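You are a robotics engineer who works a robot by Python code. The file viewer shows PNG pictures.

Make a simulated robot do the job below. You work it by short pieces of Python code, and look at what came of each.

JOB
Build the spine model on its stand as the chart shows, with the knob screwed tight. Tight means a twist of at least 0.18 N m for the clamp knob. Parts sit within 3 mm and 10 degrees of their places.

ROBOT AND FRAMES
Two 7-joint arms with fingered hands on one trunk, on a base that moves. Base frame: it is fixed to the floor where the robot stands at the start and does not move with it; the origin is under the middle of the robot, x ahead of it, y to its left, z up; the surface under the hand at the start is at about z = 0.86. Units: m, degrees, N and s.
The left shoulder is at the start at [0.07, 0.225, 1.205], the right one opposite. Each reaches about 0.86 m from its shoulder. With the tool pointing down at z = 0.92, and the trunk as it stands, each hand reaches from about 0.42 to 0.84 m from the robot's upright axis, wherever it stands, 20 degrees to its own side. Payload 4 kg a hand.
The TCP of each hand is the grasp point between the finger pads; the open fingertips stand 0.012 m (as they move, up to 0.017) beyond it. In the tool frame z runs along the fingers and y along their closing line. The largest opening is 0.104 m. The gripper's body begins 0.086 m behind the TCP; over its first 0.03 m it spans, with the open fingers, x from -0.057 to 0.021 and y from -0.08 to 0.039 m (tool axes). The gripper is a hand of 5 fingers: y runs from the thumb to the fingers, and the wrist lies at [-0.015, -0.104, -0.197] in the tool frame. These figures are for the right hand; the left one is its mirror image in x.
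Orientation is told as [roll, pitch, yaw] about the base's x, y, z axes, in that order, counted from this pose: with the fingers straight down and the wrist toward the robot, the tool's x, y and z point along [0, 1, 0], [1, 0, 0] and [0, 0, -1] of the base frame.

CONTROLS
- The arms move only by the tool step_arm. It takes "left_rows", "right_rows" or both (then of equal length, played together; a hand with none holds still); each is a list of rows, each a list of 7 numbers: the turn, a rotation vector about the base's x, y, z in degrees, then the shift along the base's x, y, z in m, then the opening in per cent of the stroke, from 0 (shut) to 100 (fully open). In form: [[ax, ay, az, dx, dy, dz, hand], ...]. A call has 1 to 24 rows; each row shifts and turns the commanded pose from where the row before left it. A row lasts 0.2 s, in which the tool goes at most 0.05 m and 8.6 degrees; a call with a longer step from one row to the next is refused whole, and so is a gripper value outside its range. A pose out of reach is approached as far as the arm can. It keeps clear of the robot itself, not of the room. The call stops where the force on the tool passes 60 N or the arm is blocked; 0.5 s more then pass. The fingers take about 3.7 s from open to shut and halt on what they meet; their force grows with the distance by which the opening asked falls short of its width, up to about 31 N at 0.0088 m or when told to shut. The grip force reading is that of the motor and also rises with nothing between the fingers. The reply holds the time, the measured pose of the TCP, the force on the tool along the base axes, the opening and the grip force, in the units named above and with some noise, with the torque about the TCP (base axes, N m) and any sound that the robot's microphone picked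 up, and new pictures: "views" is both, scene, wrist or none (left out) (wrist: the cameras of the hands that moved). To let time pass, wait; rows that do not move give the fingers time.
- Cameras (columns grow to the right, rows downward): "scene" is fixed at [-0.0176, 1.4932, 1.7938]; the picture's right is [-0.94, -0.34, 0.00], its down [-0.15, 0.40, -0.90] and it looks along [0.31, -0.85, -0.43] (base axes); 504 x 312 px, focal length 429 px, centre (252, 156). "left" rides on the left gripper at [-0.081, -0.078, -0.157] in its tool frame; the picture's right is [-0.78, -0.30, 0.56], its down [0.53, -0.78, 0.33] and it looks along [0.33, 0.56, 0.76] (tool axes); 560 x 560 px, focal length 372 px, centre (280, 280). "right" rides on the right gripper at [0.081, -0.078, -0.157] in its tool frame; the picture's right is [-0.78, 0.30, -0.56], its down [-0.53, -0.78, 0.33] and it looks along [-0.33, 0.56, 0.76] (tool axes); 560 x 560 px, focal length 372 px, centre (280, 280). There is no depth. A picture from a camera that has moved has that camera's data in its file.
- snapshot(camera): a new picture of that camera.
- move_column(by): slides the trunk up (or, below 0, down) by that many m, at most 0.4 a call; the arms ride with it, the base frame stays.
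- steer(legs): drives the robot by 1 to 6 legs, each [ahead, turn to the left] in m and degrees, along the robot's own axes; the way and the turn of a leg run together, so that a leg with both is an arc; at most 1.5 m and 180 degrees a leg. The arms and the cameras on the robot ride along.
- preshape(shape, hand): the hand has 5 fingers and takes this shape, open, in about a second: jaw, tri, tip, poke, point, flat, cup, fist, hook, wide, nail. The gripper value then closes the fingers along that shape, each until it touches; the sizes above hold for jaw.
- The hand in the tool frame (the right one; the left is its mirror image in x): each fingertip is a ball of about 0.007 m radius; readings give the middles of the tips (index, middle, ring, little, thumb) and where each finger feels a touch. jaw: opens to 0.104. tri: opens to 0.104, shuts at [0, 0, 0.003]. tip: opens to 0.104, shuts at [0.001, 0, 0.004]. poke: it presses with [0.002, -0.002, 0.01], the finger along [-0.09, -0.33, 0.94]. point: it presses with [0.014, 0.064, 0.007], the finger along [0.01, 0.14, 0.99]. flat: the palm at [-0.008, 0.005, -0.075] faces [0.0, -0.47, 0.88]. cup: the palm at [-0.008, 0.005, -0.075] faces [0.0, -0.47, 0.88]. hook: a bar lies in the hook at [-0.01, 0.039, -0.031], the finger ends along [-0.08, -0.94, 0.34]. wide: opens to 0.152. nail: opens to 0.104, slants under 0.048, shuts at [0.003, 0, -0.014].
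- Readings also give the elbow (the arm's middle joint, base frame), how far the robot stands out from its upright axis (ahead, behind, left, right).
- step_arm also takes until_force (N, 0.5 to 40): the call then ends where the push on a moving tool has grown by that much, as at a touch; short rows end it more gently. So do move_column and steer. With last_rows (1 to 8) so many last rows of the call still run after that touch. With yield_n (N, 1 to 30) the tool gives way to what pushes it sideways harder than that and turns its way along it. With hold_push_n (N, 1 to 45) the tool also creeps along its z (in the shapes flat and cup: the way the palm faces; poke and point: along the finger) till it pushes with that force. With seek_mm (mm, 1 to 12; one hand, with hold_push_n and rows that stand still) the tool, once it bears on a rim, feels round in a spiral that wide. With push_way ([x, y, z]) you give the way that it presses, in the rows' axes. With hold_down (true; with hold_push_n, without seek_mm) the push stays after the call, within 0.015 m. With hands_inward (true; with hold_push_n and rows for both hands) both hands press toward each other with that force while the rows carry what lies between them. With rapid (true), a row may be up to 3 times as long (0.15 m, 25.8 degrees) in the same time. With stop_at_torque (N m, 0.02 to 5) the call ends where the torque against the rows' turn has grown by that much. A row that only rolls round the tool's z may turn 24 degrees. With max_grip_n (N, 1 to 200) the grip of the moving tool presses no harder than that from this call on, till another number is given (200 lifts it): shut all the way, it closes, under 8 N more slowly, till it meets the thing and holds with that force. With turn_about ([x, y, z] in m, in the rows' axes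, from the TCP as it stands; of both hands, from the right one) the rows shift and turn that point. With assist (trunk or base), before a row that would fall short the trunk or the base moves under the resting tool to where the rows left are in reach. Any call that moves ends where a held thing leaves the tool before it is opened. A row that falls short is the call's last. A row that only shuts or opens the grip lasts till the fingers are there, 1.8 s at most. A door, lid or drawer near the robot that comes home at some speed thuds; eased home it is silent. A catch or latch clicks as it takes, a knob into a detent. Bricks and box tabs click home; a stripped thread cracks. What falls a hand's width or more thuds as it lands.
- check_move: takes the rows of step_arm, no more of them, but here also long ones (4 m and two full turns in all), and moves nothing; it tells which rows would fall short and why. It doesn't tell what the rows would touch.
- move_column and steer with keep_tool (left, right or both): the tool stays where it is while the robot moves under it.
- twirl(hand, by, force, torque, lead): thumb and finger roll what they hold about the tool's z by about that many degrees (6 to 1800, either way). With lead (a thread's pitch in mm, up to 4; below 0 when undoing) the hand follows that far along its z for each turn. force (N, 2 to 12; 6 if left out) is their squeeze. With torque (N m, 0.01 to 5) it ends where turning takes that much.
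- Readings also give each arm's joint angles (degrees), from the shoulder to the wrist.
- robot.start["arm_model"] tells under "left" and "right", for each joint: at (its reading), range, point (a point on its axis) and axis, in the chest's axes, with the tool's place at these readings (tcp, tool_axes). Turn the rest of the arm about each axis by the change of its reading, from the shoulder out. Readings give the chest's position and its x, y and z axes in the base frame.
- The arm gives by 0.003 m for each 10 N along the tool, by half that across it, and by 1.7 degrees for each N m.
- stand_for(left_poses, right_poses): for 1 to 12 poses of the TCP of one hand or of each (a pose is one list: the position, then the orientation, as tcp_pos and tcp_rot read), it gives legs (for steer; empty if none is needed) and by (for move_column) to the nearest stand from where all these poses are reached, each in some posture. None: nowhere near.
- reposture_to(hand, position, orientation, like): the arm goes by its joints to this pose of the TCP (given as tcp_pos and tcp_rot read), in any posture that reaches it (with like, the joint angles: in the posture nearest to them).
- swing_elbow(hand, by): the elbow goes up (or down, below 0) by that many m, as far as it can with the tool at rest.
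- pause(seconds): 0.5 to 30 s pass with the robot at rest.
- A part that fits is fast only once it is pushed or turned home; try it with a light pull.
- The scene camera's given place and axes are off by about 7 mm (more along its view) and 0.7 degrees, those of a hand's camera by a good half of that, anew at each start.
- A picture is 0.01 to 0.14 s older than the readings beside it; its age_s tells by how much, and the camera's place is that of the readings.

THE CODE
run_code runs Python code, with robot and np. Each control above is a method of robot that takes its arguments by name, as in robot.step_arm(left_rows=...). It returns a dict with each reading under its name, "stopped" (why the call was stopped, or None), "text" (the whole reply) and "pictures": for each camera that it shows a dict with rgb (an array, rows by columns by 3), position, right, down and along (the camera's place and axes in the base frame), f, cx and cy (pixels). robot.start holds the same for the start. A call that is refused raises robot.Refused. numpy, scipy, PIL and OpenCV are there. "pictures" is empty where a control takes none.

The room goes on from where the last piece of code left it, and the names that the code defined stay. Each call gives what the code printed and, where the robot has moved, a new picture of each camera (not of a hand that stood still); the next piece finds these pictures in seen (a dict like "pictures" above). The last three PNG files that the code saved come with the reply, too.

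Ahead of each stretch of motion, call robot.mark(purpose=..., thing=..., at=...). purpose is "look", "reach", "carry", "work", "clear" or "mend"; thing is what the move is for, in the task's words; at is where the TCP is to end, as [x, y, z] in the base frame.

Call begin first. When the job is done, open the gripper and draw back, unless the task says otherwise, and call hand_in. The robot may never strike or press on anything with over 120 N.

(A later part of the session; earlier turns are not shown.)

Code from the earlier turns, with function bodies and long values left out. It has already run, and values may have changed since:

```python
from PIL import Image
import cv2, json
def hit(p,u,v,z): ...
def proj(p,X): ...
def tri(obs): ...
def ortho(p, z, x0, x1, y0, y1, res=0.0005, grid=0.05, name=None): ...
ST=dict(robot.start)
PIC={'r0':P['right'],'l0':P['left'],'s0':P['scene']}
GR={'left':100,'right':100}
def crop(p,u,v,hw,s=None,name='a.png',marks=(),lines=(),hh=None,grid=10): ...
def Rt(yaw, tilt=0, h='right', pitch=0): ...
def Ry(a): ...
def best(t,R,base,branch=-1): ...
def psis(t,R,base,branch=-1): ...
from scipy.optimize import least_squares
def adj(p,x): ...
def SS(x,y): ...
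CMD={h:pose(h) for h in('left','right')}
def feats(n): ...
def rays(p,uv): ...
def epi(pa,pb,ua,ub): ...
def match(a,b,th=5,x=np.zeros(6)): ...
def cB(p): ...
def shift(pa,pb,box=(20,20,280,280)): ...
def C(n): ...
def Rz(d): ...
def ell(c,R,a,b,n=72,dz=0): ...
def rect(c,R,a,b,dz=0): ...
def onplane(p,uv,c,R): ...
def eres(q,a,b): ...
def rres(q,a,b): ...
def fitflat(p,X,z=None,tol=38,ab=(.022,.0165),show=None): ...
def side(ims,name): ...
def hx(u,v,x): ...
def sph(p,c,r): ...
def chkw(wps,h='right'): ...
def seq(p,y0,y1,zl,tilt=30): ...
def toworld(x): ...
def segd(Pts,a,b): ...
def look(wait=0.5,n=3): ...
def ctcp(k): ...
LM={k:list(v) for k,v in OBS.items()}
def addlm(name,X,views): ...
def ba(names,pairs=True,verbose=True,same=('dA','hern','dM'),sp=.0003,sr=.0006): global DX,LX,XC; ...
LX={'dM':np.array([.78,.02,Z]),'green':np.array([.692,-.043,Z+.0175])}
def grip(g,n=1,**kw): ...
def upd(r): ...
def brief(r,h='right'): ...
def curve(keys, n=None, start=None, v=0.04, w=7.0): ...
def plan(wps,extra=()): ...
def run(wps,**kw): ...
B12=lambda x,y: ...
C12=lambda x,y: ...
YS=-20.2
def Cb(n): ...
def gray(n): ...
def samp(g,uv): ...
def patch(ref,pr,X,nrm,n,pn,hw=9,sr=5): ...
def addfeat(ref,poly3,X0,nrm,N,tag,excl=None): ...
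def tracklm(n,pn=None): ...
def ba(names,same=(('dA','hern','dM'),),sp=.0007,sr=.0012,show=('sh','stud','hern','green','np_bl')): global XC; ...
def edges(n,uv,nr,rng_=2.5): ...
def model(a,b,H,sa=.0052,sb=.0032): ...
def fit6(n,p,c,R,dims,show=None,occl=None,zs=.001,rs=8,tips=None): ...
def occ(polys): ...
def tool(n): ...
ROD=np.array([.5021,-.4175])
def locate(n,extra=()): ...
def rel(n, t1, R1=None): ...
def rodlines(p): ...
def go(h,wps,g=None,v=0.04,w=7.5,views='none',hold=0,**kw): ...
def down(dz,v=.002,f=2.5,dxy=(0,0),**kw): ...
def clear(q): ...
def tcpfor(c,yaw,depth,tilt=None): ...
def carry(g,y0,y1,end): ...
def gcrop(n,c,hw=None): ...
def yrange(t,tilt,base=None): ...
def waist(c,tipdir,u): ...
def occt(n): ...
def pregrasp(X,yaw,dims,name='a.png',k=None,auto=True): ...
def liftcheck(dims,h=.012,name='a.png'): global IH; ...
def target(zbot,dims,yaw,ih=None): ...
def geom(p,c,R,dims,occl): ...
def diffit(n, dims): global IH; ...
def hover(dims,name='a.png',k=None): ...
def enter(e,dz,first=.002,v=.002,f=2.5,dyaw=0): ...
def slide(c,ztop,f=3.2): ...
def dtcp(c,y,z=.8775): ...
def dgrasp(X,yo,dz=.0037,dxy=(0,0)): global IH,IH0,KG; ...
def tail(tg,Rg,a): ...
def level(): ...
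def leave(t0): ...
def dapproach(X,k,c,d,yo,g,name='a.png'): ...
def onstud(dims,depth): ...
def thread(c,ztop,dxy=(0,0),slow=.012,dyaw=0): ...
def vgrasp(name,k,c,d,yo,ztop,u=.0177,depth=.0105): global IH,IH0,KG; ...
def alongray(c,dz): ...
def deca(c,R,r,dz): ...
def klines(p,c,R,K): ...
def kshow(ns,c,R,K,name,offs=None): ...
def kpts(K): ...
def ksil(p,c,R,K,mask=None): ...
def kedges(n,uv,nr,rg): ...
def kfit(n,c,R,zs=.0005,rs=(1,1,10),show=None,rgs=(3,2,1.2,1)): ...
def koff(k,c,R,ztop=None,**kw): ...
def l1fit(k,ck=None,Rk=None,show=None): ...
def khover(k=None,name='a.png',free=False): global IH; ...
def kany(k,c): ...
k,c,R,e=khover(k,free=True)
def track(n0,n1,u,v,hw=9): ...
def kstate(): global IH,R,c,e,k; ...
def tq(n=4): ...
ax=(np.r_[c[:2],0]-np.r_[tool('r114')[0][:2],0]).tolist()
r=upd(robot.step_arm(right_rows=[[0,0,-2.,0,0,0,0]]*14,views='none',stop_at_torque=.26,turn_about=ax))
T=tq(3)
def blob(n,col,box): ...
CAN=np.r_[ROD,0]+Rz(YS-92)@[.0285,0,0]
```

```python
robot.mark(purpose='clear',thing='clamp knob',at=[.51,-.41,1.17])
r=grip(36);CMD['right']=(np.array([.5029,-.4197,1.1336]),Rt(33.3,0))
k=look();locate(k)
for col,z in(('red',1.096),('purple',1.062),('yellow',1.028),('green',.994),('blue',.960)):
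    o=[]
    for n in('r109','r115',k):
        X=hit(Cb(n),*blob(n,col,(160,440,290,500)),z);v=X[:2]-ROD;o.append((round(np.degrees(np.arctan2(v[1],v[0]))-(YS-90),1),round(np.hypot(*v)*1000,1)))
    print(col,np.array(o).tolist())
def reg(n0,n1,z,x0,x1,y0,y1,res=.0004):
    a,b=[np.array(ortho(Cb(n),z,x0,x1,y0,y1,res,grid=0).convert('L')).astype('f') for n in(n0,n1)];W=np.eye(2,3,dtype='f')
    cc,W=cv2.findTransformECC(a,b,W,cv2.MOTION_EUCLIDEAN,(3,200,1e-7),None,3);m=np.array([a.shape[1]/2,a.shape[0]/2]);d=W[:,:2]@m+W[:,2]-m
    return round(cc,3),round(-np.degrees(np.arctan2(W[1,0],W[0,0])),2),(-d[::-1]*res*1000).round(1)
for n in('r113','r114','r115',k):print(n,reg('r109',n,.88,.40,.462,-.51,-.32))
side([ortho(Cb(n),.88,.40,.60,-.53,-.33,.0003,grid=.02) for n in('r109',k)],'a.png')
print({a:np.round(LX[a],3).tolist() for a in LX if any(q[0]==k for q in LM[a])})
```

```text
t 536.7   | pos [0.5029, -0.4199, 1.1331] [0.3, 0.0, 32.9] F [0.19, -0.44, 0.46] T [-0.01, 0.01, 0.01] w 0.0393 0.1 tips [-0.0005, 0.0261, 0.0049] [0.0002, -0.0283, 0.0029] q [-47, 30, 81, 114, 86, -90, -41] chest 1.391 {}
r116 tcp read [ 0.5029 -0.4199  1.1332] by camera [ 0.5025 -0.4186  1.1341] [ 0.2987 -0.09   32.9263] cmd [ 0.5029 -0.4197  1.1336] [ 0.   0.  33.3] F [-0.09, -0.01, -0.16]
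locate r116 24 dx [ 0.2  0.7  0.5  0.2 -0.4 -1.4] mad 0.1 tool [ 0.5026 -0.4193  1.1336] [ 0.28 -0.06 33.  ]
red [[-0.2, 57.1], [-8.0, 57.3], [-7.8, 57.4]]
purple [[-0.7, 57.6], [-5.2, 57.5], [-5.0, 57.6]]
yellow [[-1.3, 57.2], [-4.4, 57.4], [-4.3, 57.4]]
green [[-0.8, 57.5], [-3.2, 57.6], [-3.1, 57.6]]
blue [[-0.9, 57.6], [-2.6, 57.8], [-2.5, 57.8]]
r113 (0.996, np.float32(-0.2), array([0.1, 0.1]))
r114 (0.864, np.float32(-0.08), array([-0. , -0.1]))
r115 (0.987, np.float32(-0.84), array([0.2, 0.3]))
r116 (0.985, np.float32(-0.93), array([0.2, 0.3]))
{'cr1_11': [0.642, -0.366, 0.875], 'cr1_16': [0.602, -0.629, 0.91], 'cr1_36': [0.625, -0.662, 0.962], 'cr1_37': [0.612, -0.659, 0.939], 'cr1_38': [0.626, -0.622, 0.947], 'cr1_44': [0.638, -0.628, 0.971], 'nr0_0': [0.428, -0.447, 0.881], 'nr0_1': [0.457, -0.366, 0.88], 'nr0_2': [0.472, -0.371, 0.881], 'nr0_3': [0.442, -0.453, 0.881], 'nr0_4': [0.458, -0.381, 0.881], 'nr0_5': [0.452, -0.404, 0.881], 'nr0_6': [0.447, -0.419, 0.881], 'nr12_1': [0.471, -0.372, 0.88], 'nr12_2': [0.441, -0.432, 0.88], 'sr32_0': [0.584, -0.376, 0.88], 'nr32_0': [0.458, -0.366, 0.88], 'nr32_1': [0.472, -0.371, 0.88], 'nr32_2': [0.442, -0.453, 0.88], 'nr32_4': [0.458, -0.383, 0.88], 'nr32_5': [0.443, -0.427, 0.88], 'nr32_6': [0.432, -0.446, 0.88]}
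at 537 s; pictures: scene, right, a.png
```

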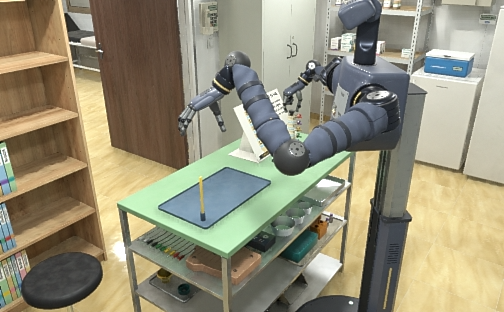

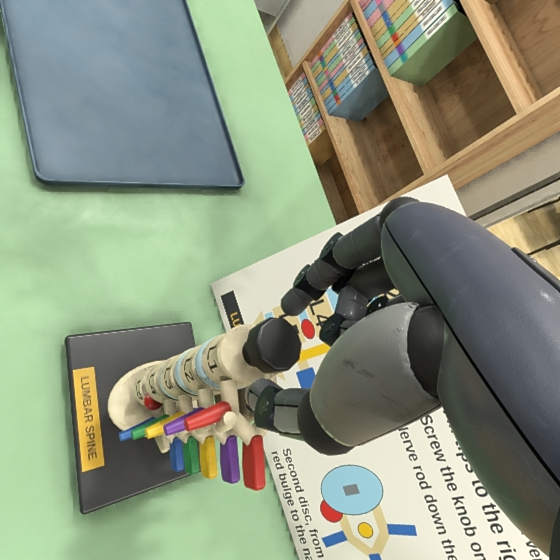

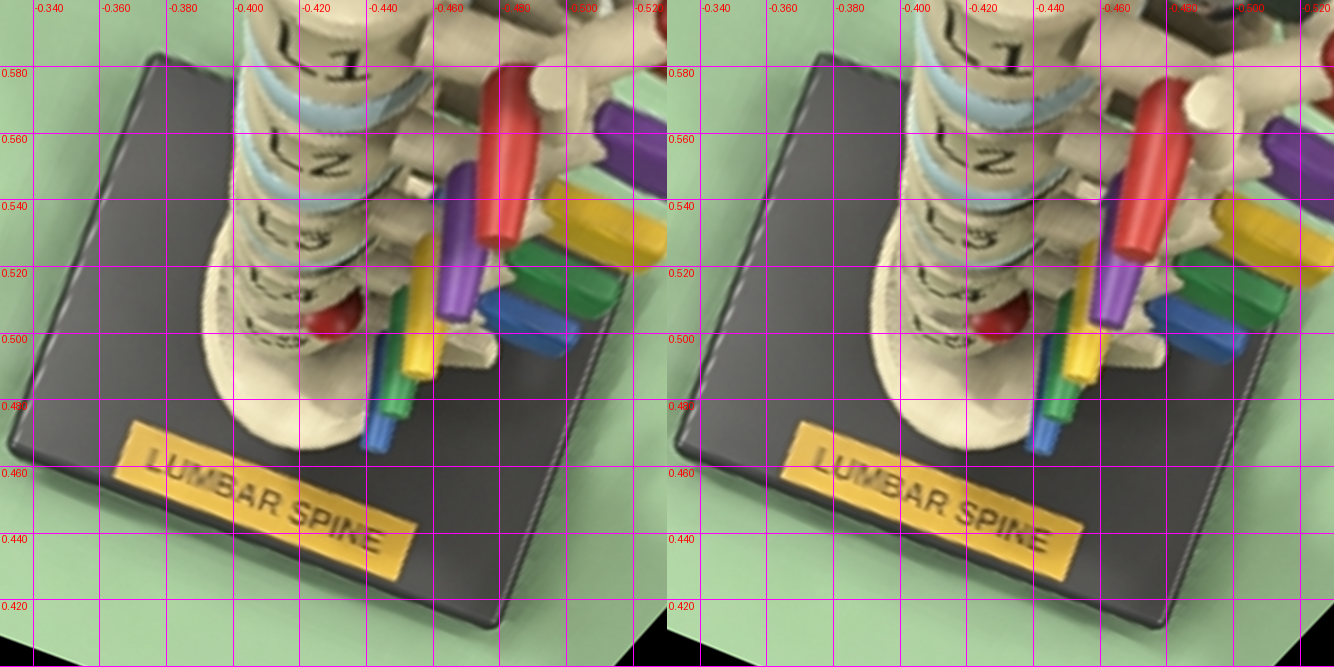

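```python
kc0=kfit(k,c,Rz(21.9),rs=(.5,.5,10))
th=YS-90-7.6;P=np.r_[ROD,1.0965]+Rz(th)@[.062,0,0];tn=Rz(th+90)@[1,0,0];TH=np.array([.0002,-.0283,.003]);Rp=Rt(-20,14)
gs=P-tn*.0165-Rp@TH;print(gs)
t0,Rc=CMD['right']
wps=curve([(t0+[-.001,-.004,.012],24,2),(np.r_[(t0[:2]+gs[:2])/2,1.146],0,9),(gs+[0,.003,.026],-17,13),(gs+[0,0,.008],-20,14)])+[(gs,Rp,None,.004)]
plan(wps,[(gs+tn*.014,Rp)])
if chkw(wps).startswith('every'):
    robot.mark(purpose='mend',thing='L1 vertebra (turned by the knob)',at=(gs+tn*.013).tolist())
    r=run(wps)
    k=look();locate(k);t,Rt_=tool(k);print('thumb gap',(P-(t+Rt_@TH))@tn)
    crop(PIC[k],260,350,110,5,'a.png',marks=[proj(Cb(k),P),proj(Cb(k),t+Rt_@TH)],grid=20)
```

```text
knob r116 [ 0.5022 -0.418   1.1331] [-0.3 -0.1 23.1] axis [-0.003  0.004  1.   ] n 88 mad 0.1
[ 0.4849 -0.4752  1.0994]
rows 11 ok True end [-42.  20.  84. 113.  66. -80.  -1.] margin [ 19.  41.  60.  28.  78.  25. 132.] {'rod': 0.125, 'chart': 0.302, 'nerve': 0.604, 'cam': 0.135, 'h_rod': 0.022, 'h_chart': 0.175, 'h_nerve': 0.628}
every row is in reach
t 540.0   | pos [0.4849, -0.473, 1.0983] [14.2, 0.2, -20.2] F [-0.7, 0.6, -0.1] T [0.02, 0.01, -0.05] w 0.0397 0.2 tips [-0.0005, 0.0261, 0.0049] [0.0002, -0.0283, 0.0029] q [-42, 18, 84, 115, 67, -80, -1] chest 1.391 {}
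r117 tcp read [ 0.4849 -0.473   1.0981] by camera [ 0.4855 -0.4728  1.1002] [ 14.1708   0.1324 -20.2859] cmd [ 0.4849 -0.4752  1.0994] [ 14.   0. -20.] F [0.02, 0.07, 0.09]
locate r117 55 dx [ 0.   0.5  0.5 -0.8  0.6 -0.2] mad 0.07 tool [ 0.4852 -0.4732  1.0995] [ 14.12   0.16 -20.31]
thumb gap 0.017147375183204246
a.png origin 150 240 scale 5
at 540 s; pictures: scene, right, a.png
```

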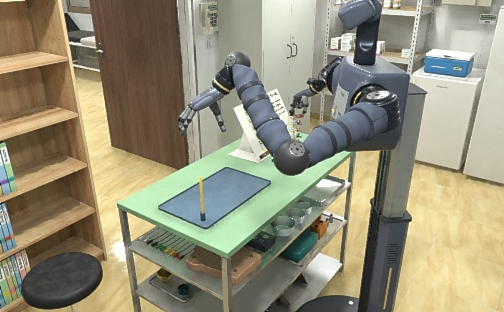

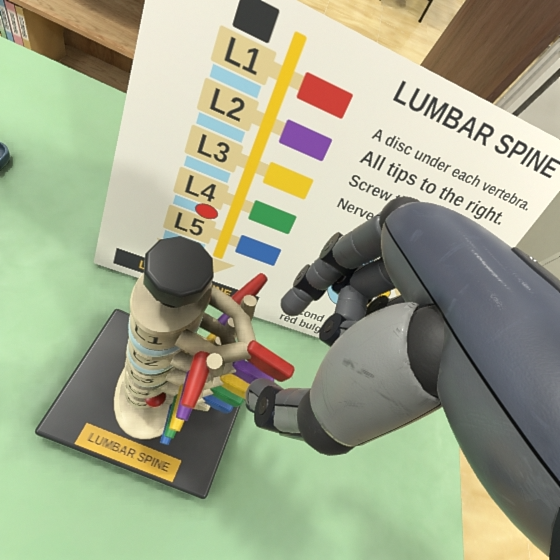

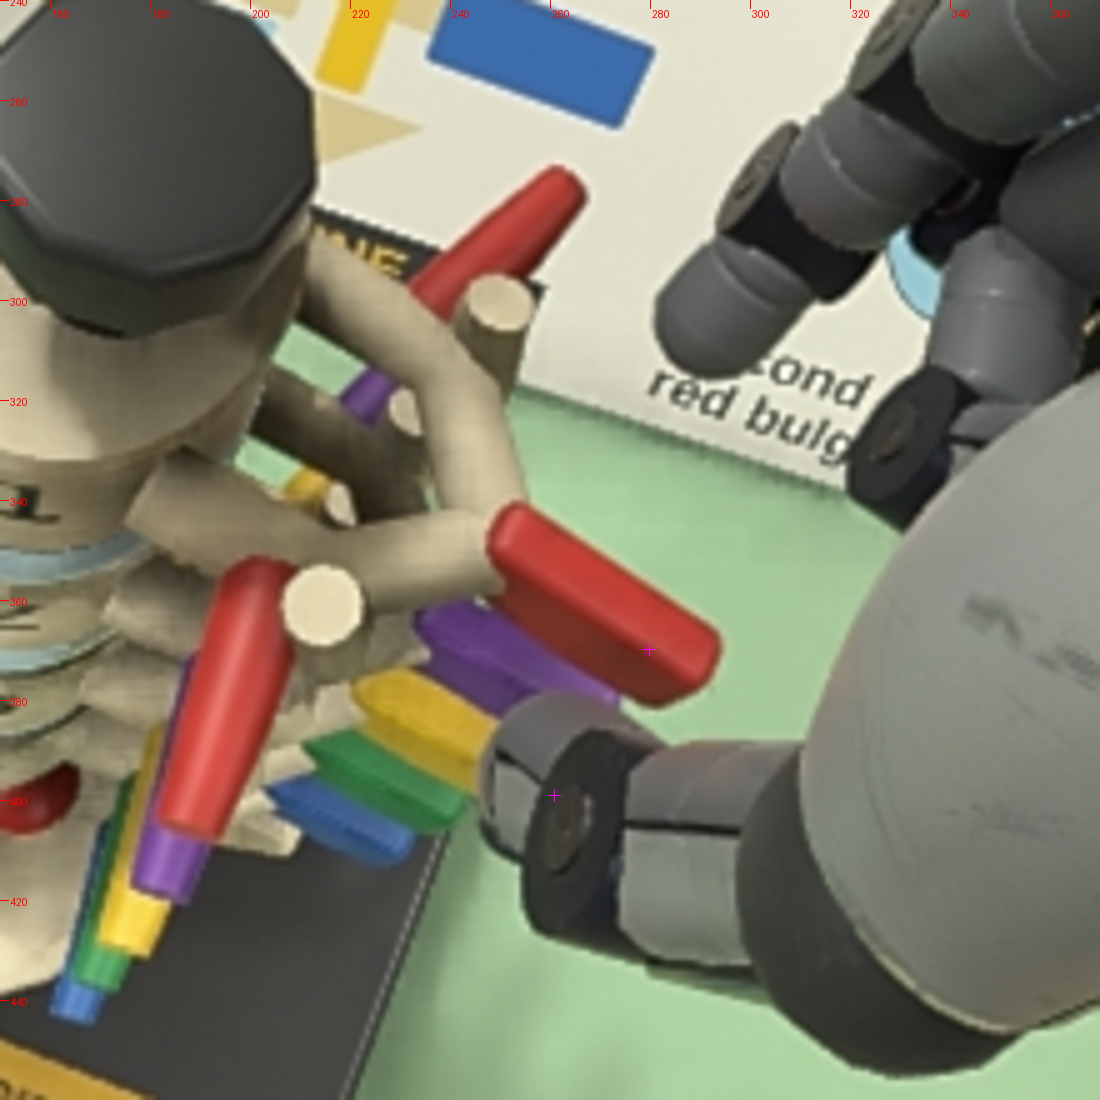

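```python
kc1=kfit('r117',kc0[0],kc0[1],rs=(.5,.5,10))
t0=CMD['right'][0];u=Rz(-25)@[1,0,0]
r=go('right',[(t0+u*.005,None,None,.0025),(t0+u*.0132,None,None,.0009)],until_force=3)
k=look();locate(k);kc2=kfit(k,kc1[0],kc1[1],rs=(.5,.5,10))
side([crop(PIC[n],200,360,130,3,None,grid=20) for n in('r117',k)],'a.png')
for n in('r117',k):
    X=hit(Cb(n),*blob(n,'red',(230,330,300,400)),1.097);v=X[:2]-ROD;print(n,round(np.degrees(np.arctan2(v[1],v[0]))-(YS-90),1),round(np.hypot(*v)*1000,1))
```

```text
knob r117 [ 0.5027 -0.4175  1.1339] [ 0.   0.  23.2] axis [ 0.    -0.001  1.   ] n 103 mad 0.11
t 543.4 STOP: stopped in row 12 (right hand): the force on the tool changed by as much as was asked; the commanded pose now  | pos [0.4932, -0.478, 1.099] [14.2, 0.3, -20.2] F [-3.4, 2.0, -1.8] T [0.01, 0.01, -0.01] w 0.0383 0.1 tips [-0.0005, 0.0261, 0.0049] [0.0005, -0.0279, 0.0028] q [-42, 20, 84, 114, 66, -80, 0] chest 1.3902 {'right_touch': [None, None, None, None, [-0.0011, -0.0225, 0.0033]], 'stopped in row 12 (right hand)': "the force on the tool changed by as much as was asked; the commanded pose now lies on the row's line, as far along as the tool got"}
r118 tcp read [ 0.493  -0.4781  1.0988] by camera [ 0.4945 -0.4768  1.0999] [ 14.2349   0.1259 -20.2196] cmd [ 0.4928 -0.4789  1.0994] [ 14.   0. -20.] F [-3.12, 1.16, -0.5]
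locate r118 61 dx [ 0.9  0.6  0.1 -2.   1.  -0.3] mad 0.09 tool [ 0.4936 -0.4779  1.0999] [ 14.15   0.21 -20.27]
knob r118 [ 0.5023 -0.4175  1.1342] [-0.3 -0.  24.5] axis [-0.003  0.005  1.   ] n 94 mad 0.11
r117 -7.2 55.6
r118 -4.3 53.8
at 544 s; pictures: scene, right, a.png
```

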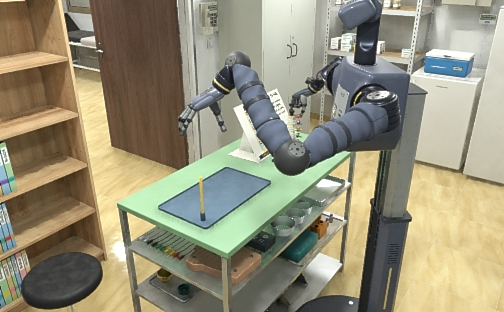

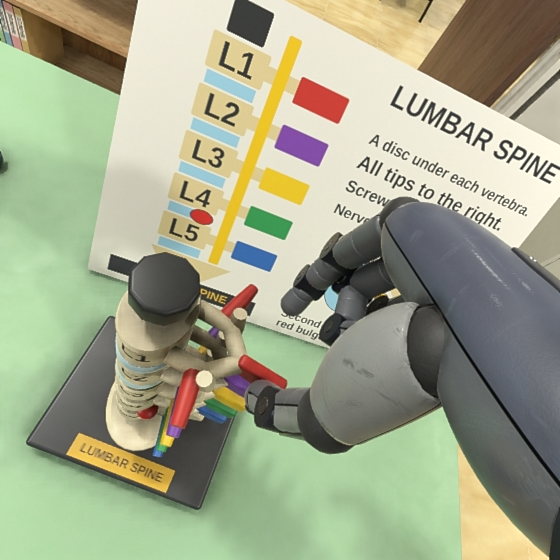

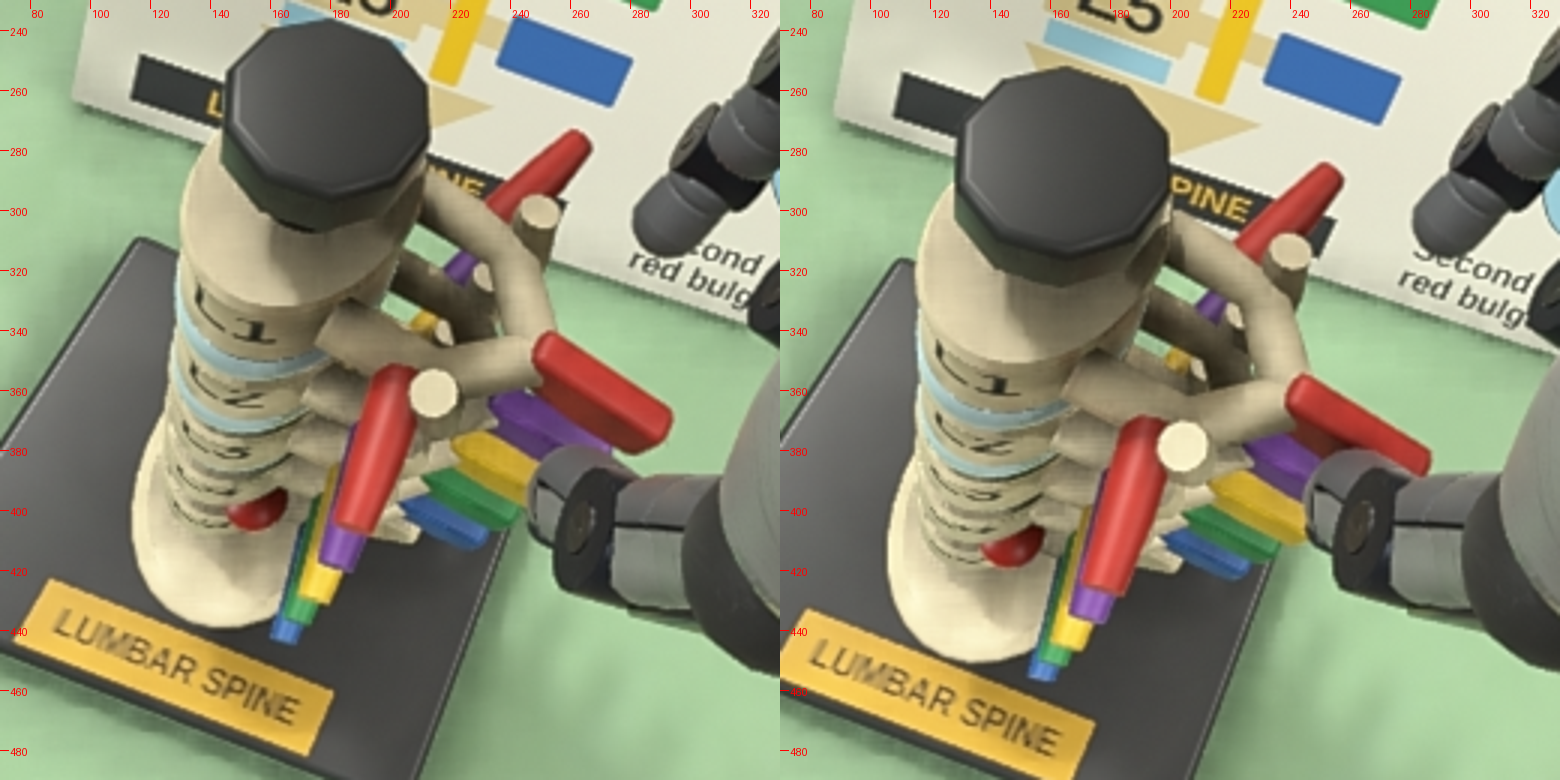

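```python
def peg(n,u,v):
    im=cv2.resize(PIC[n]['rgb'].astype('f').mean(2),None,fx=4,fy=4,interpolation=cv2.INTER_CUBIC);U,V=int(u*4),int(v*4);c0=im[V-6:V+7,U-6:U+7].mean()
    a=np.linspace(0,2*np.pi,40,endpoint=False);nr=np.c_[np.cos(a),np.sin(a)];x=np.array([u,v,7.])
    for it in range(3):
        uv=x[:2]+x[2]*nr;off,ok=edges(n,uv,nr,2.5 if it==0 else 1.2);so=least_squares(lambda d:(nr@d[:2]+d[2]-off)[ok],np.zeros(3),loss='cauchy',f_scale=.5);x=x+so.x
    return x[:2]
pa={'r117':[(214.3,360.7),(250,300.7)],'r118':[(204.5,378.7),(239.3,313.7)]}
Xp_,res=tri([(Cb('r117'),*peg('r117',*pa['r117'][0])),(Cb('r116'),*peg('r116',228.5,418))]);print(Xp_,res)
def l1yaw(n,pp,z):
    A,B=[hit(Cb(n),*peg(n,*p),z) for p in pp];v=B-A;m=(A+B)[:2]/2-ROD
    print(n,'peg line',round(np.degrees(np.arctan2(v[1],v[0]))-YS,2),'mid dir',round(np.degrees(np.arctan2(m[1],m[0]))-YS+90,2),'r',round(np.hypot(*m)*1000,1),'span',round(np.linalg.norm(v)*1000,1))
for n in pa:l1yaw(n,pa[n],Xp_[2])
for n in('r117','r118'):
    kfit(n,np.array([.5024,-.4175,1.1339]),Rz(23.8),rs=(.05,.05,10),zs=.0001)
```

```text
[ 0.4737 -0.4393  1.1019] [array([0.6, 0.3]), array([-0.1, -0.6])]
r117 peg line -6.71 mid dir -2.24 r 32.1 span 36.1
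r118 peg line -5.26 mid dir -1.19 r 32.2 span 36.1
knob r117 [ 0.5026 -0.4175  1.1339] [ 0.   0.  23.2] axis [ 0. -0.  1.] n 103 mad 0.1
knob r118 [ 0.5025 -0.4175  1.134 ] [-0.  -0.  24.4] axis [-0.  0.  1.] n 98 mad 0.11
at 544 s; pictures: none, as the robot has not moved
```

```python
robot.mark(purpose='clear',thing='L1 vertebra (red)',at=[.49,-.477,1.125])
t0,Rc=CMD['right']
r=go('right',[(t0-u*.005,None,None,.005),(t0-u*.008+[0,0,.008],None,None,.01),(t0-u*.006+[0,0,.028],None,None,.02)])
k=look();locate(k);kc3=kfit(k,np.array([.5024,-.4175,1.1339]),Rz(23.8),rs=(.05,.05,10),zs=.0001)
crop(PIC[k],200,370,130,4,'a.png',grid=20)
ims=[]
for n in PIC:
    if n[0]=='r' and n[1:].isdigit() and int(n[1:])<24 and len(ims)<6:
        uv=proj(Cb(n),np.r_[CAN[:2],.939])
        if 40<uv[0]<320 and 40<uv[1]<520 and np.linalg.norm(Cb(n)['position']-np.r_[CAN[:2],.939])<.55:ims.append(crop(PIC[n],*uv,50,5,None));print(n,uv,Cb(n)['position'])
W=Image.new('RGB',(1500,1000))
for i,im in enumerate(ims):W.paste(im,(i%3*500,i//3*500))
W.save('b.png')
```

```text
t 545.1   | pos [0.4894, -0.4757, 1.1273] [14.2, 0.2, -20.2] F [-0.1, 0.2, 0.1] T [0.01, 0.01, 0.02] w 0.0384 0.0 tips [-0.0005, 0.0261, 0.0049] [-0.0001, -0.0272, 0.0031] q [-44, 21, 87, 116, 69, -83, 2] chest 1.3908 {}
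r119 tcp read [ 0.4893 -0.476   1.127 ] by camera [ 0.4879 -0.4759  1.1292] [ 14.2594   0.0982 -20.2525] cmd [ 0.4874 -0.4764  1.1274] [ 14.   0. -20.] F [0.11, -0.19, 0.21]
locate r119 64 dx [-0.7 -0.4  0.8 -1.   1.1 -0.6] mad 0.08 tool [ 0.4884 -0.4757  1.1284] [ 14.18   0.13 -20.27]
knob r119 [ 0.5023 -0.4176  1.1339] [-0.  -0.  25.2] axis [-0.  0.  1.] n 78 mad 0.06
a.png origin 70 240 scale 4
r0 [229.931  438.7962] [ 0.423  -0.2696  1.3149]
r1 [135.5146 433.3314] [ 0.4115 -0.1239  1.2837]
r12 [218.0606 508.8332] [ 0.5047 -0.4551  1.3259]
r13 [245.4754 458.9426] [ 0.4789 -0.4913  1.3096]
r14 [249.9347 459.5115] [ 0.4753 -0.4902  1.3077]
r15 [248.9661 458.1247] [ 0.4762 -0.49    1.2966]
at 546 s; pictures: scene, right, a.png, b.png
```

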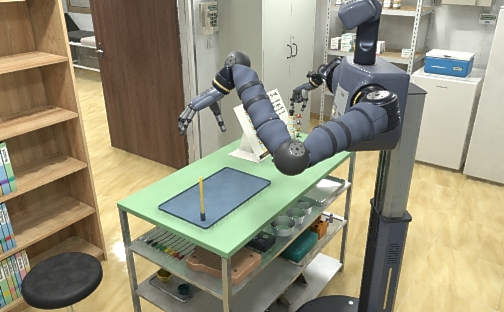

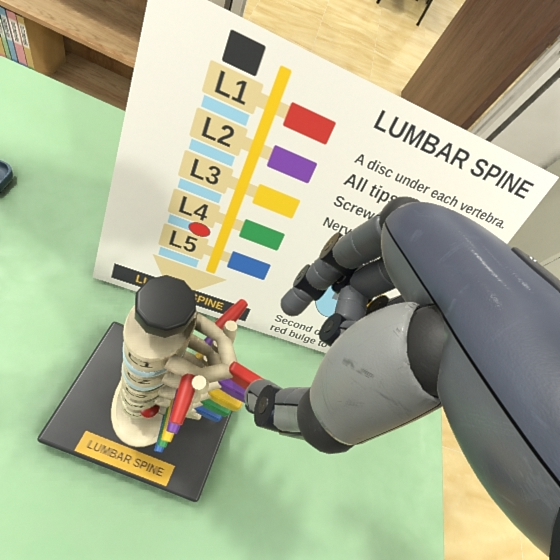

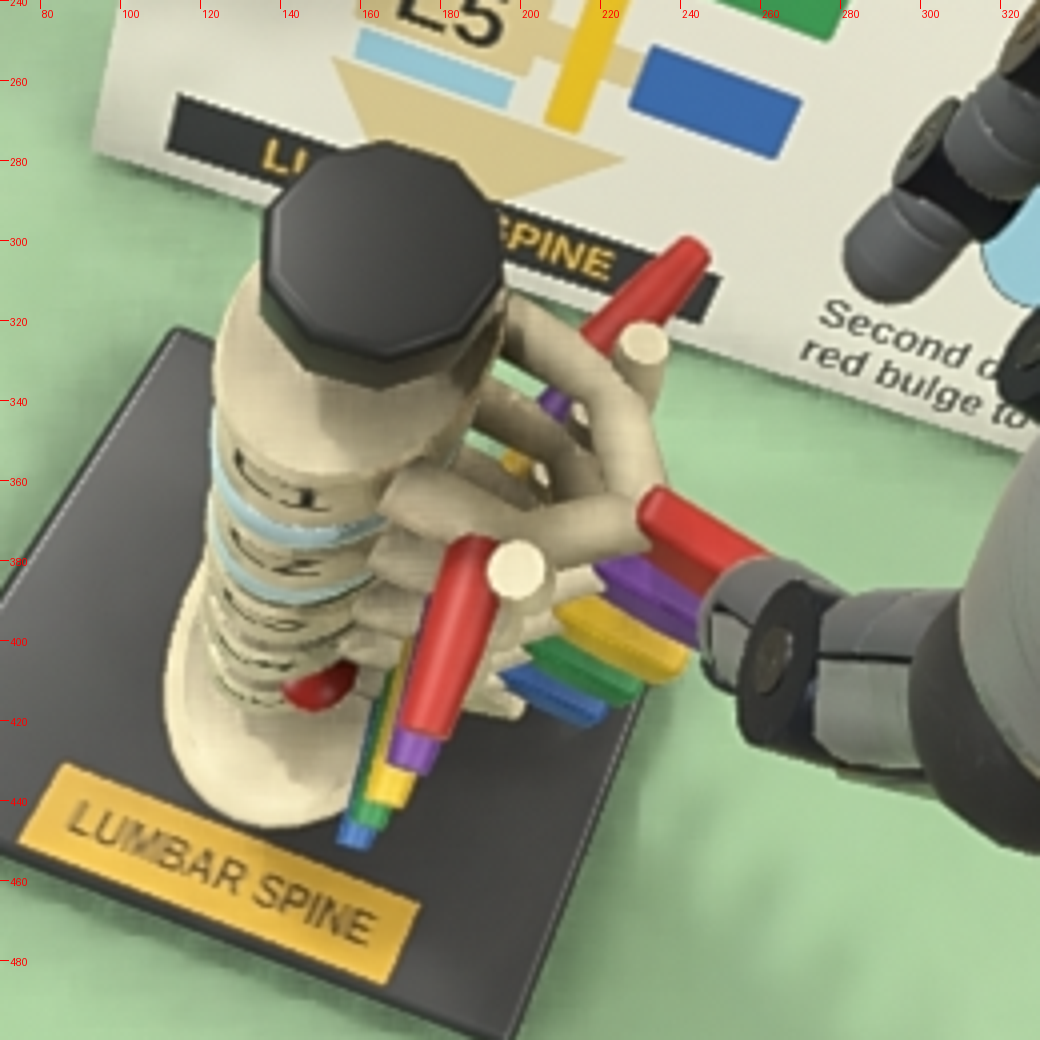

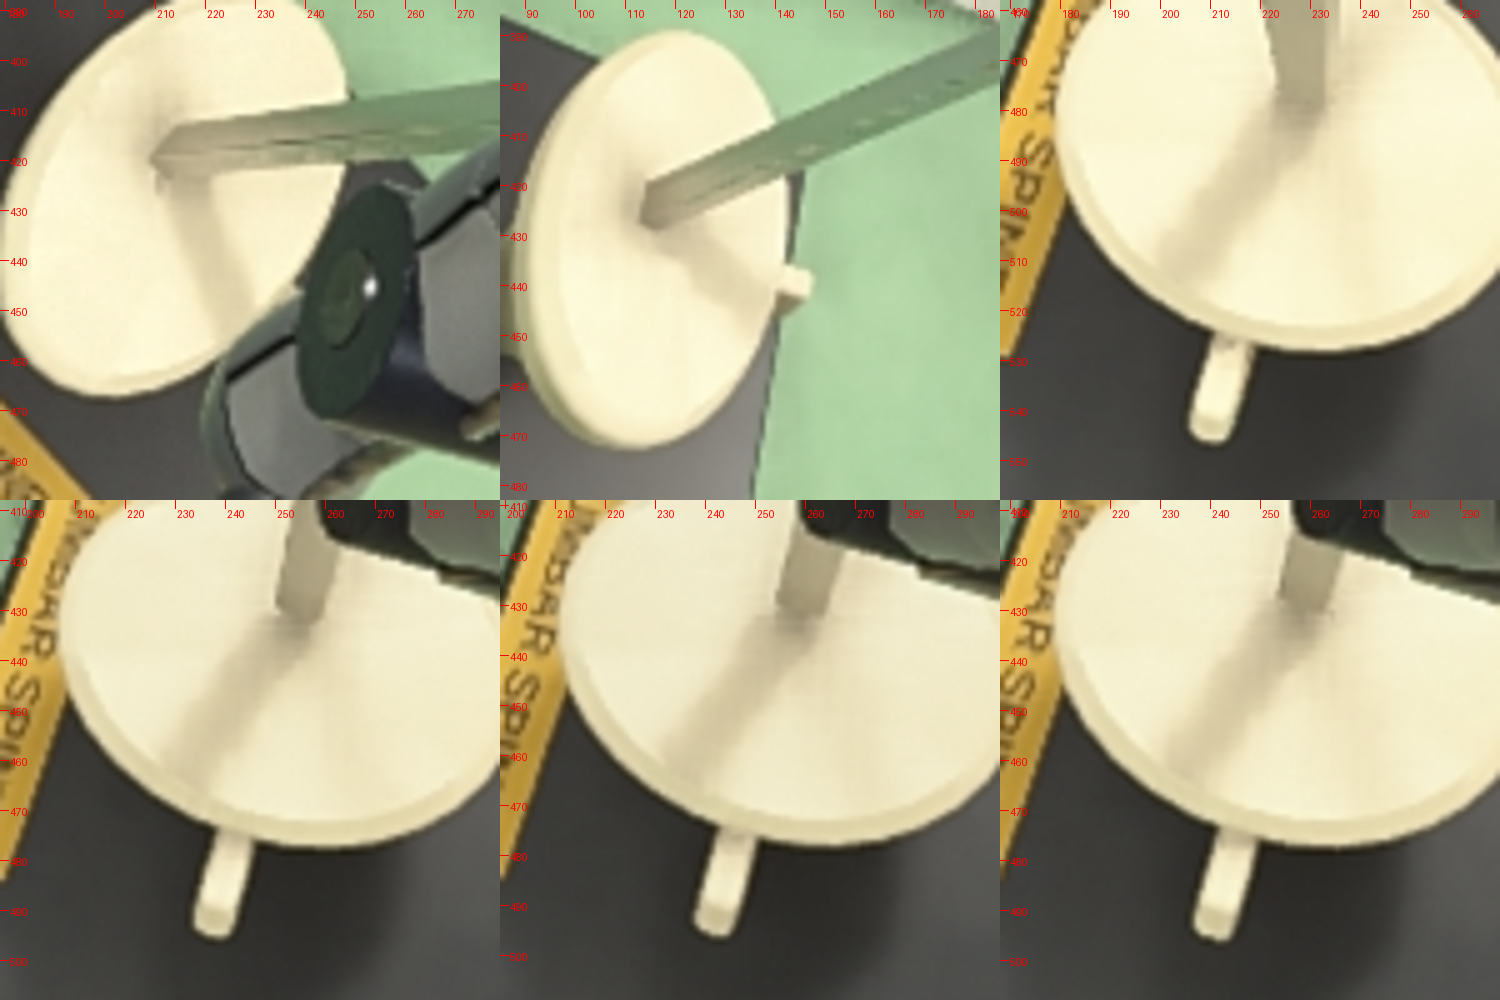

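```python
X=hit(Cb('r114'),*blob('r114','red',(190,425,250,500)),1.096);v=X[:2]-ROD;print('r114',round(np.degrees(np.arctan2(v[1],v[0]))-(YS-90),1))
l1yaw('r119',[(199.3,382.5),(230.3,327)],1.1019)
t0,Rc=CMD['right'];g=np.array([.5029,-.4177,1.1330]);Rg=Rt(13,0)
wps=curve([(t0+[.003,.012,.018],-14,11),(g+[-.003,-.014,.02],6,3),(g+[0,0,.012],13,0)])+[(g,Rg,None,.005)]
plan(wps,[(g,Rt(-8,0))])
if chkw(wps+[(g,Rt(-8,0))]).startswith('every'):
    robot.mark(purpose='mend',thing='clamp knob (turned back 2 degrees)',at=g.tolist())
    r=run(wps);k=look();locate(k);c,R=koff(k,kc3[0],kc3[1],rs=(.3,.3,10),show='a.png')
```

```text
r114 -7.5
r119 peg line -5.54 mid dir -2.08 r 32.3 span 35.8
rows 8 ok True end [-46.  22.  79. 130.  60. -84.   2.] margin [ 19.  44.  59.  14.  88.  28. 151.] {'rod': 0.127, 'chart': 0.315, 'nerve': 0.604, 'cam': 0.147, 'h_rod': 0.021, 'h_chart': 0.198, 'h_nerve': 0.635}
every row is in reach
t 548.0   | pos [0.5049, -0.4185, 1.1314] [0.4, -0.1, 12.8] F [-0.2, -0.6, 0.4] T [-0.03, -0.01, 0.03] w 0.038 0.1 tips [-0.0005, 0.0261, 0.0049] [-0.0001, -0.0272, 0.0031] q [-47, 26, 81, 122, 75, -84, -21] chest 1.3908 {}
r120 tcp read [ 0.5049 -0.4185  1.1315] by camera [ 0.5058 -0.4181  1.1345] [ 0.3377 -0.1479 12.833 ] cmd [ 0.5029 -0.4177  1.133 ] [ 0.  0. 13.] F [0.06, -0.03, 0.18]
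locate r120 34 dx [-0.6  0.7  0.5 -1.5 -0.6  0.4] mad 0.07 tool [ 0.5052 -0.4184  1.1335] [ 0.35 -0.07 12.78]
knob r120 [ 0.5023 -0.4177  1.1336] [-0.3 -0.1 25.2] axis [-0.003  0.004  1.   ] n 85 mad 0.1
in tool mm [ 1.3 -2.7 -0.1] world offset to pinch [-2.6  0.7 -2.5]
at 549 s; pictures: scene, right, a.png
```

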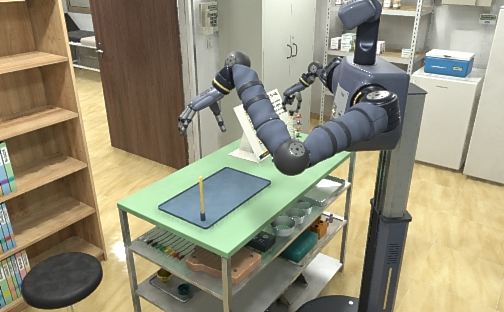

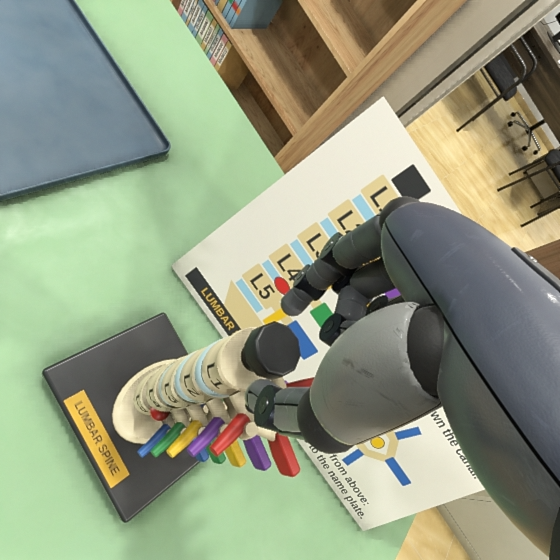

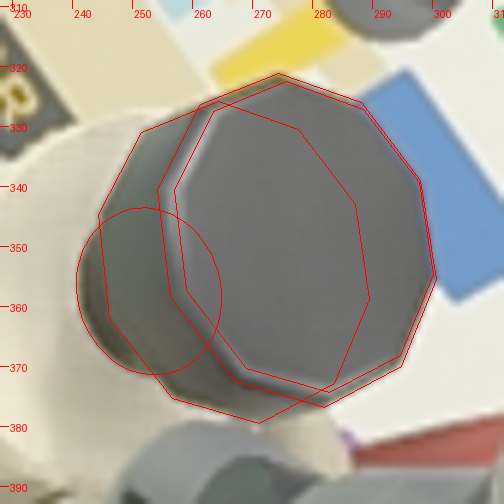

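```python
r=go('right',[(CMD['right'][0]+[-.002,.0004,-.0005],None,None,.003)])
k=look(0);locate(k);c,R=koff(k,c,R,rs=(.3,.3,10))
t,Rt_=tool(k);off=Rt_.T@(c-t)
if abs(off[1])<.0018 and abs(off[0])<.0022:
    robot.mark(purpose='work',thing='clamp knob',at=CMD['right'][0].tolist())
    r=grip(0,2,max_grip_n=200)
    r=upd(robot.step_arm(right_rows=[[0,0,-1.5,0,0,0,0]]*14,views='none',stop_at_torque=.26,turn_about=[*map(float,(c-t)[:2]),0]));brief(r)
    T=tq(3);k=look(0);locate(k);c,R=koff(k,c,Rz(22.5),rs=(.3,.3,10),show='a.png')
```

```text
t 549.3   | pos [0.5016, -0.4172, 1.131] [0.4, -0.1, 12.8] F [0.3, -0.5, -0.7] T [0.01, -0.02, -0.02] w 0.038 0.1 tips [-0.0005, 0.0261, 0.0049] [-0.0001, -0.0272, 0.0031] q [-47, 25, 81, 122, 75, -84, -21] chest 1.3908 {}
r121 tcp read [ 0.5016 -0.4172  1.131 ] by camera [ 0.5025 -0.4174  1.1318] [ 0.3231 -0.0483 12.7937] cmd [ 0.5009 -0.4173  1.1325] [ 0.  0. 13.] F None
locate r121 33 dx [ 0.2 -0.2 -0.6 -0.1  0.1 -0. ] mad 0.07 tool [ 0.5024 -0.4173  1.1325] [ 0.32 -0.05 12.79]
knob r121 [ 0.5024 -0.4177  1.1336] [-0.4 -0.1 25. ] axis [-0.005  0.006  1.   ] n 91 mad 0.09
in tool mm [-0.3 -0.1 -1.1] world offset to pinch [ 0.3 -0.4 -1.5]
t 551.0   | pos [0.5011, -0.418, 1.1321] [0.4, -0.1, 12.6] F [-0.4, -0.04, 0.13] T [-0.02, 0.0, -0.01] w 0.019 31.2 tips [0.0008, 0.018, 0.0039] [-0.0005, -0.0174, 0.0026] q [-47, 25, 81, 122, 75, -84, -21] chest 1.3908 {'right_touch': [[0.0001, 0.013, 0.0036], None, None, None, [-0.0002, -0.0131, 0.003]]}
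t 555.1 STOP: stopped in row 12 (right hand): the torque grew by the amount asked; the commanded pose is now the measured on | pos [0.502, -0.418, 1.132] [0.3, -0.1, -2.8] F [-2.2, 0.2, 0.7] T [0.02, 0.01, 0.25] w 0.0178 31.2 tips [0.0011, 0.017, 0.0038] [-0.0021, -0.0169, 0.003] q [-46, 22, 80, 128, 64, -84, -4] chest 1.3908 {'right_touch': [[0.0012, 0.014, 0.004], None, None, None, [-0.0021, -0.0133, 0.0031]], 'stopped in row 12 (right hand)': 'the torque grew by the amount asked; the commanded pose is now the measured one'}
T [ 0.03   -0.0067  0.3033] Tz [0.26 0.35 0.3 ] F [-2.6167 -1.4333  0.7133]
r122 tcp read [ 0.5019 -0.4184  1.1321] by camera [ 0.5019 -0.4181  1.1336] [ 0.3929 -0.1567 -2.6775] cmd [ 0.5009 -0.4173  1.1325] [ 0.  0. 13.] F [-2.9, -1.71, 0.95]
locate r122 53 dx [-1.1 -0.2  0.6 -1.7  0.6 -0.8] mad 0.06 tool [ 0.5018 -0.4175  1.1326] [ 0.31 -0.08 -2.71]
knob r122 [ 0.5026 -0.4182  1.1334] [-0.1 -0.1 24.3] axis [-0.002  0.001  1.   ] n 50 mad 0.08
in tool mm [-0.6  0.8 -0.8] world offset to pinch [ 1.1 -0.7 -1.8]
at 557 s; pictures: scene, right, a.png
```

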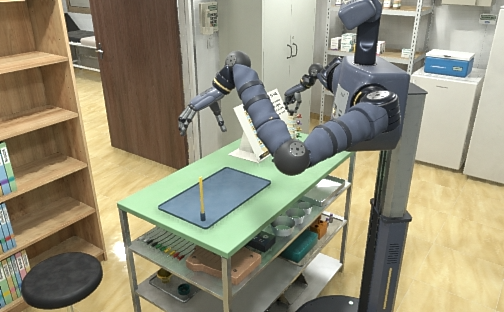

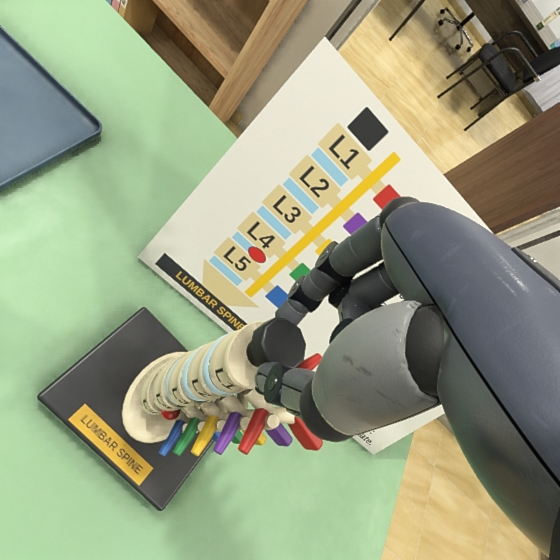

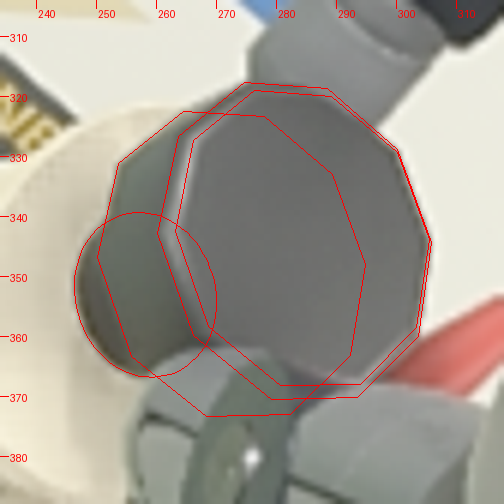

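```python
robot.mark(purpose='clear',thing='clamp knob',at=[.51,-.41,1.17])
r=grip(36);CMD['right']=(np.array([.5018,-.4178,1.1325]),Rt(-2.8,0))
k=look(0);locate(k);kc4=kfit(k,c,Rz(22.5),rs=(.3,.3,10));KREF=k
for col,z in(('red',1.096),):
    X=hit(Cb(k),*blob(k,col,(288,408,335,462)),z);v=X[:2]-ROD;print(col,round(np.degrees(np.arctan2(v[1],v[0]))-(YS-90),1),round(np.hypot(*v)*1000,1))
NT=np.array([.6728,.2269,1.051]);YN,TN=-12,12;Rn=Rt(YN,TN);g=tcpfor(NT,YN,.0085,TN)
t0,Rc=CMD['right'];w0=[(t0+[0,0,.012],Rc)]
wps=w0+curve([(t0+[.012,.012,.04],-2,2),([.62,-.24,1.17],0,6),([.675,.05,1.135],-6,10),(g+[0,-.015,.055],YN,TN),(g+[0,0,.027],YN,TN)],start=w0[-1])
back=curve([([.675,.17,1.14],YN,TN),([.68,-.05,1.23],-4,TN),([.62,-.33,1.32],-4,TN),(np.r_[CAN[:2]+[.03,-.008],1.325],YN,TN),(np.r_[CAN[:2],1.30],YN,TN)],start=(g+[0,0,.05],Rn))
txt=chkw(wps[2::3]+[(g,Rn),(g+[0,0,.05],Rn)]+back[2::3]+[back[-1],(np.r_[CAN[:2],1.2],Rn),(np.r_[CAN[:2],1.12],Rn)]);print(len(wps),len(back),txt)
if txt.startswith('every'):
    run(wps[:3]);robot.mark(purpose='reach',thing='nerve rod',at=g.tolist())
    run([(p,R_,24) for p,R_ in wps[3:]]);k=look();DX[k]=np.zeros(6)
    crop(PIC[k],240,375,70,8,'a.png',marks=[proj(Cb(k),NT),proj(Cb(k),[.671,.2235,.90])])
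```

```text
t 558.1   | pos [0.5023, -0.4158, 1.1305] [0.3, -0.1, -3.2] F [-0.74, -0.39, 0.41] T [0.01, -0.02, -0.01] w 0.0373 0.2 tips [0.0002, 0.0263, 0.0049] [-0.0004, -0.0272, 0.0031] q [-46, 23, 80, 128, 64, -84, -4] chest 1.391 {}
r123 tcp read [ 0.5023 -0.4158  1.1305] by camera [ 0.5033 -0.4166  1.1317] [ 0.3358 -0.0709 -3.2159] cmd [ 0.5018 -0.4178  1.1325] [ 0.   0.  -2.8] F [-0.74, -0.39, 0.41]
locate r123 53 dx [ 0.2 -0.2 -0.6 -0.6  0.4 -0.4] mad 0.05 tool [ 0.5031 -0.4166  1.1324] [ 0.29 -0.05 -3.22]
knob r123 [ 0.5026 -0.4179  1.1335] [-0.2 -0.  24.5] axis [-0.002  0.002  1.   ] n 83 mad 0.1
red -9.6 61.6
22 24 every row is in reach
t 559.4   | pos [0.5249, -0.3929, 1.1699] [2.8, -0.3, -2.3] F [0.3, 0.5, -0.2] T [0.02, 0.0, 0.03] w 0.0373 0.0 tips [0.0002, 0.0263, 0.0049] [-0.0004, -0.0272, 0.0031] q [-45, 30, 81, 129, 67, -88, 4] chest 1.391 {}
t 563.6   | pos [0.6727, 0.2287, 1.0712] [12.2, 0.1, -12.5] F [0.0, -0.8, -1.4] T [-0.01, 0.01, -0.01] w 0.0223 0.1 tips [0.0003, 0.0188, 0.0047] [0.0001, -0.0211, 0.0027] q [45, 12, -51, 91, 5, -98, 87] chest 1.3907 {}
r124 tcp read [0.6727 0.2286 1.0716] by camera [0.6736 0.2294 1.0712] [ 12.3699  -0.0408 -12.4128] cmd [0.6726 0.2261 1.0732] [ 12.   0. -12.] F [-0.3, -0.07, 0.05]
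a.png origin 170 305 scale 8
at 564 s; pictures: scene, right, a.png
```

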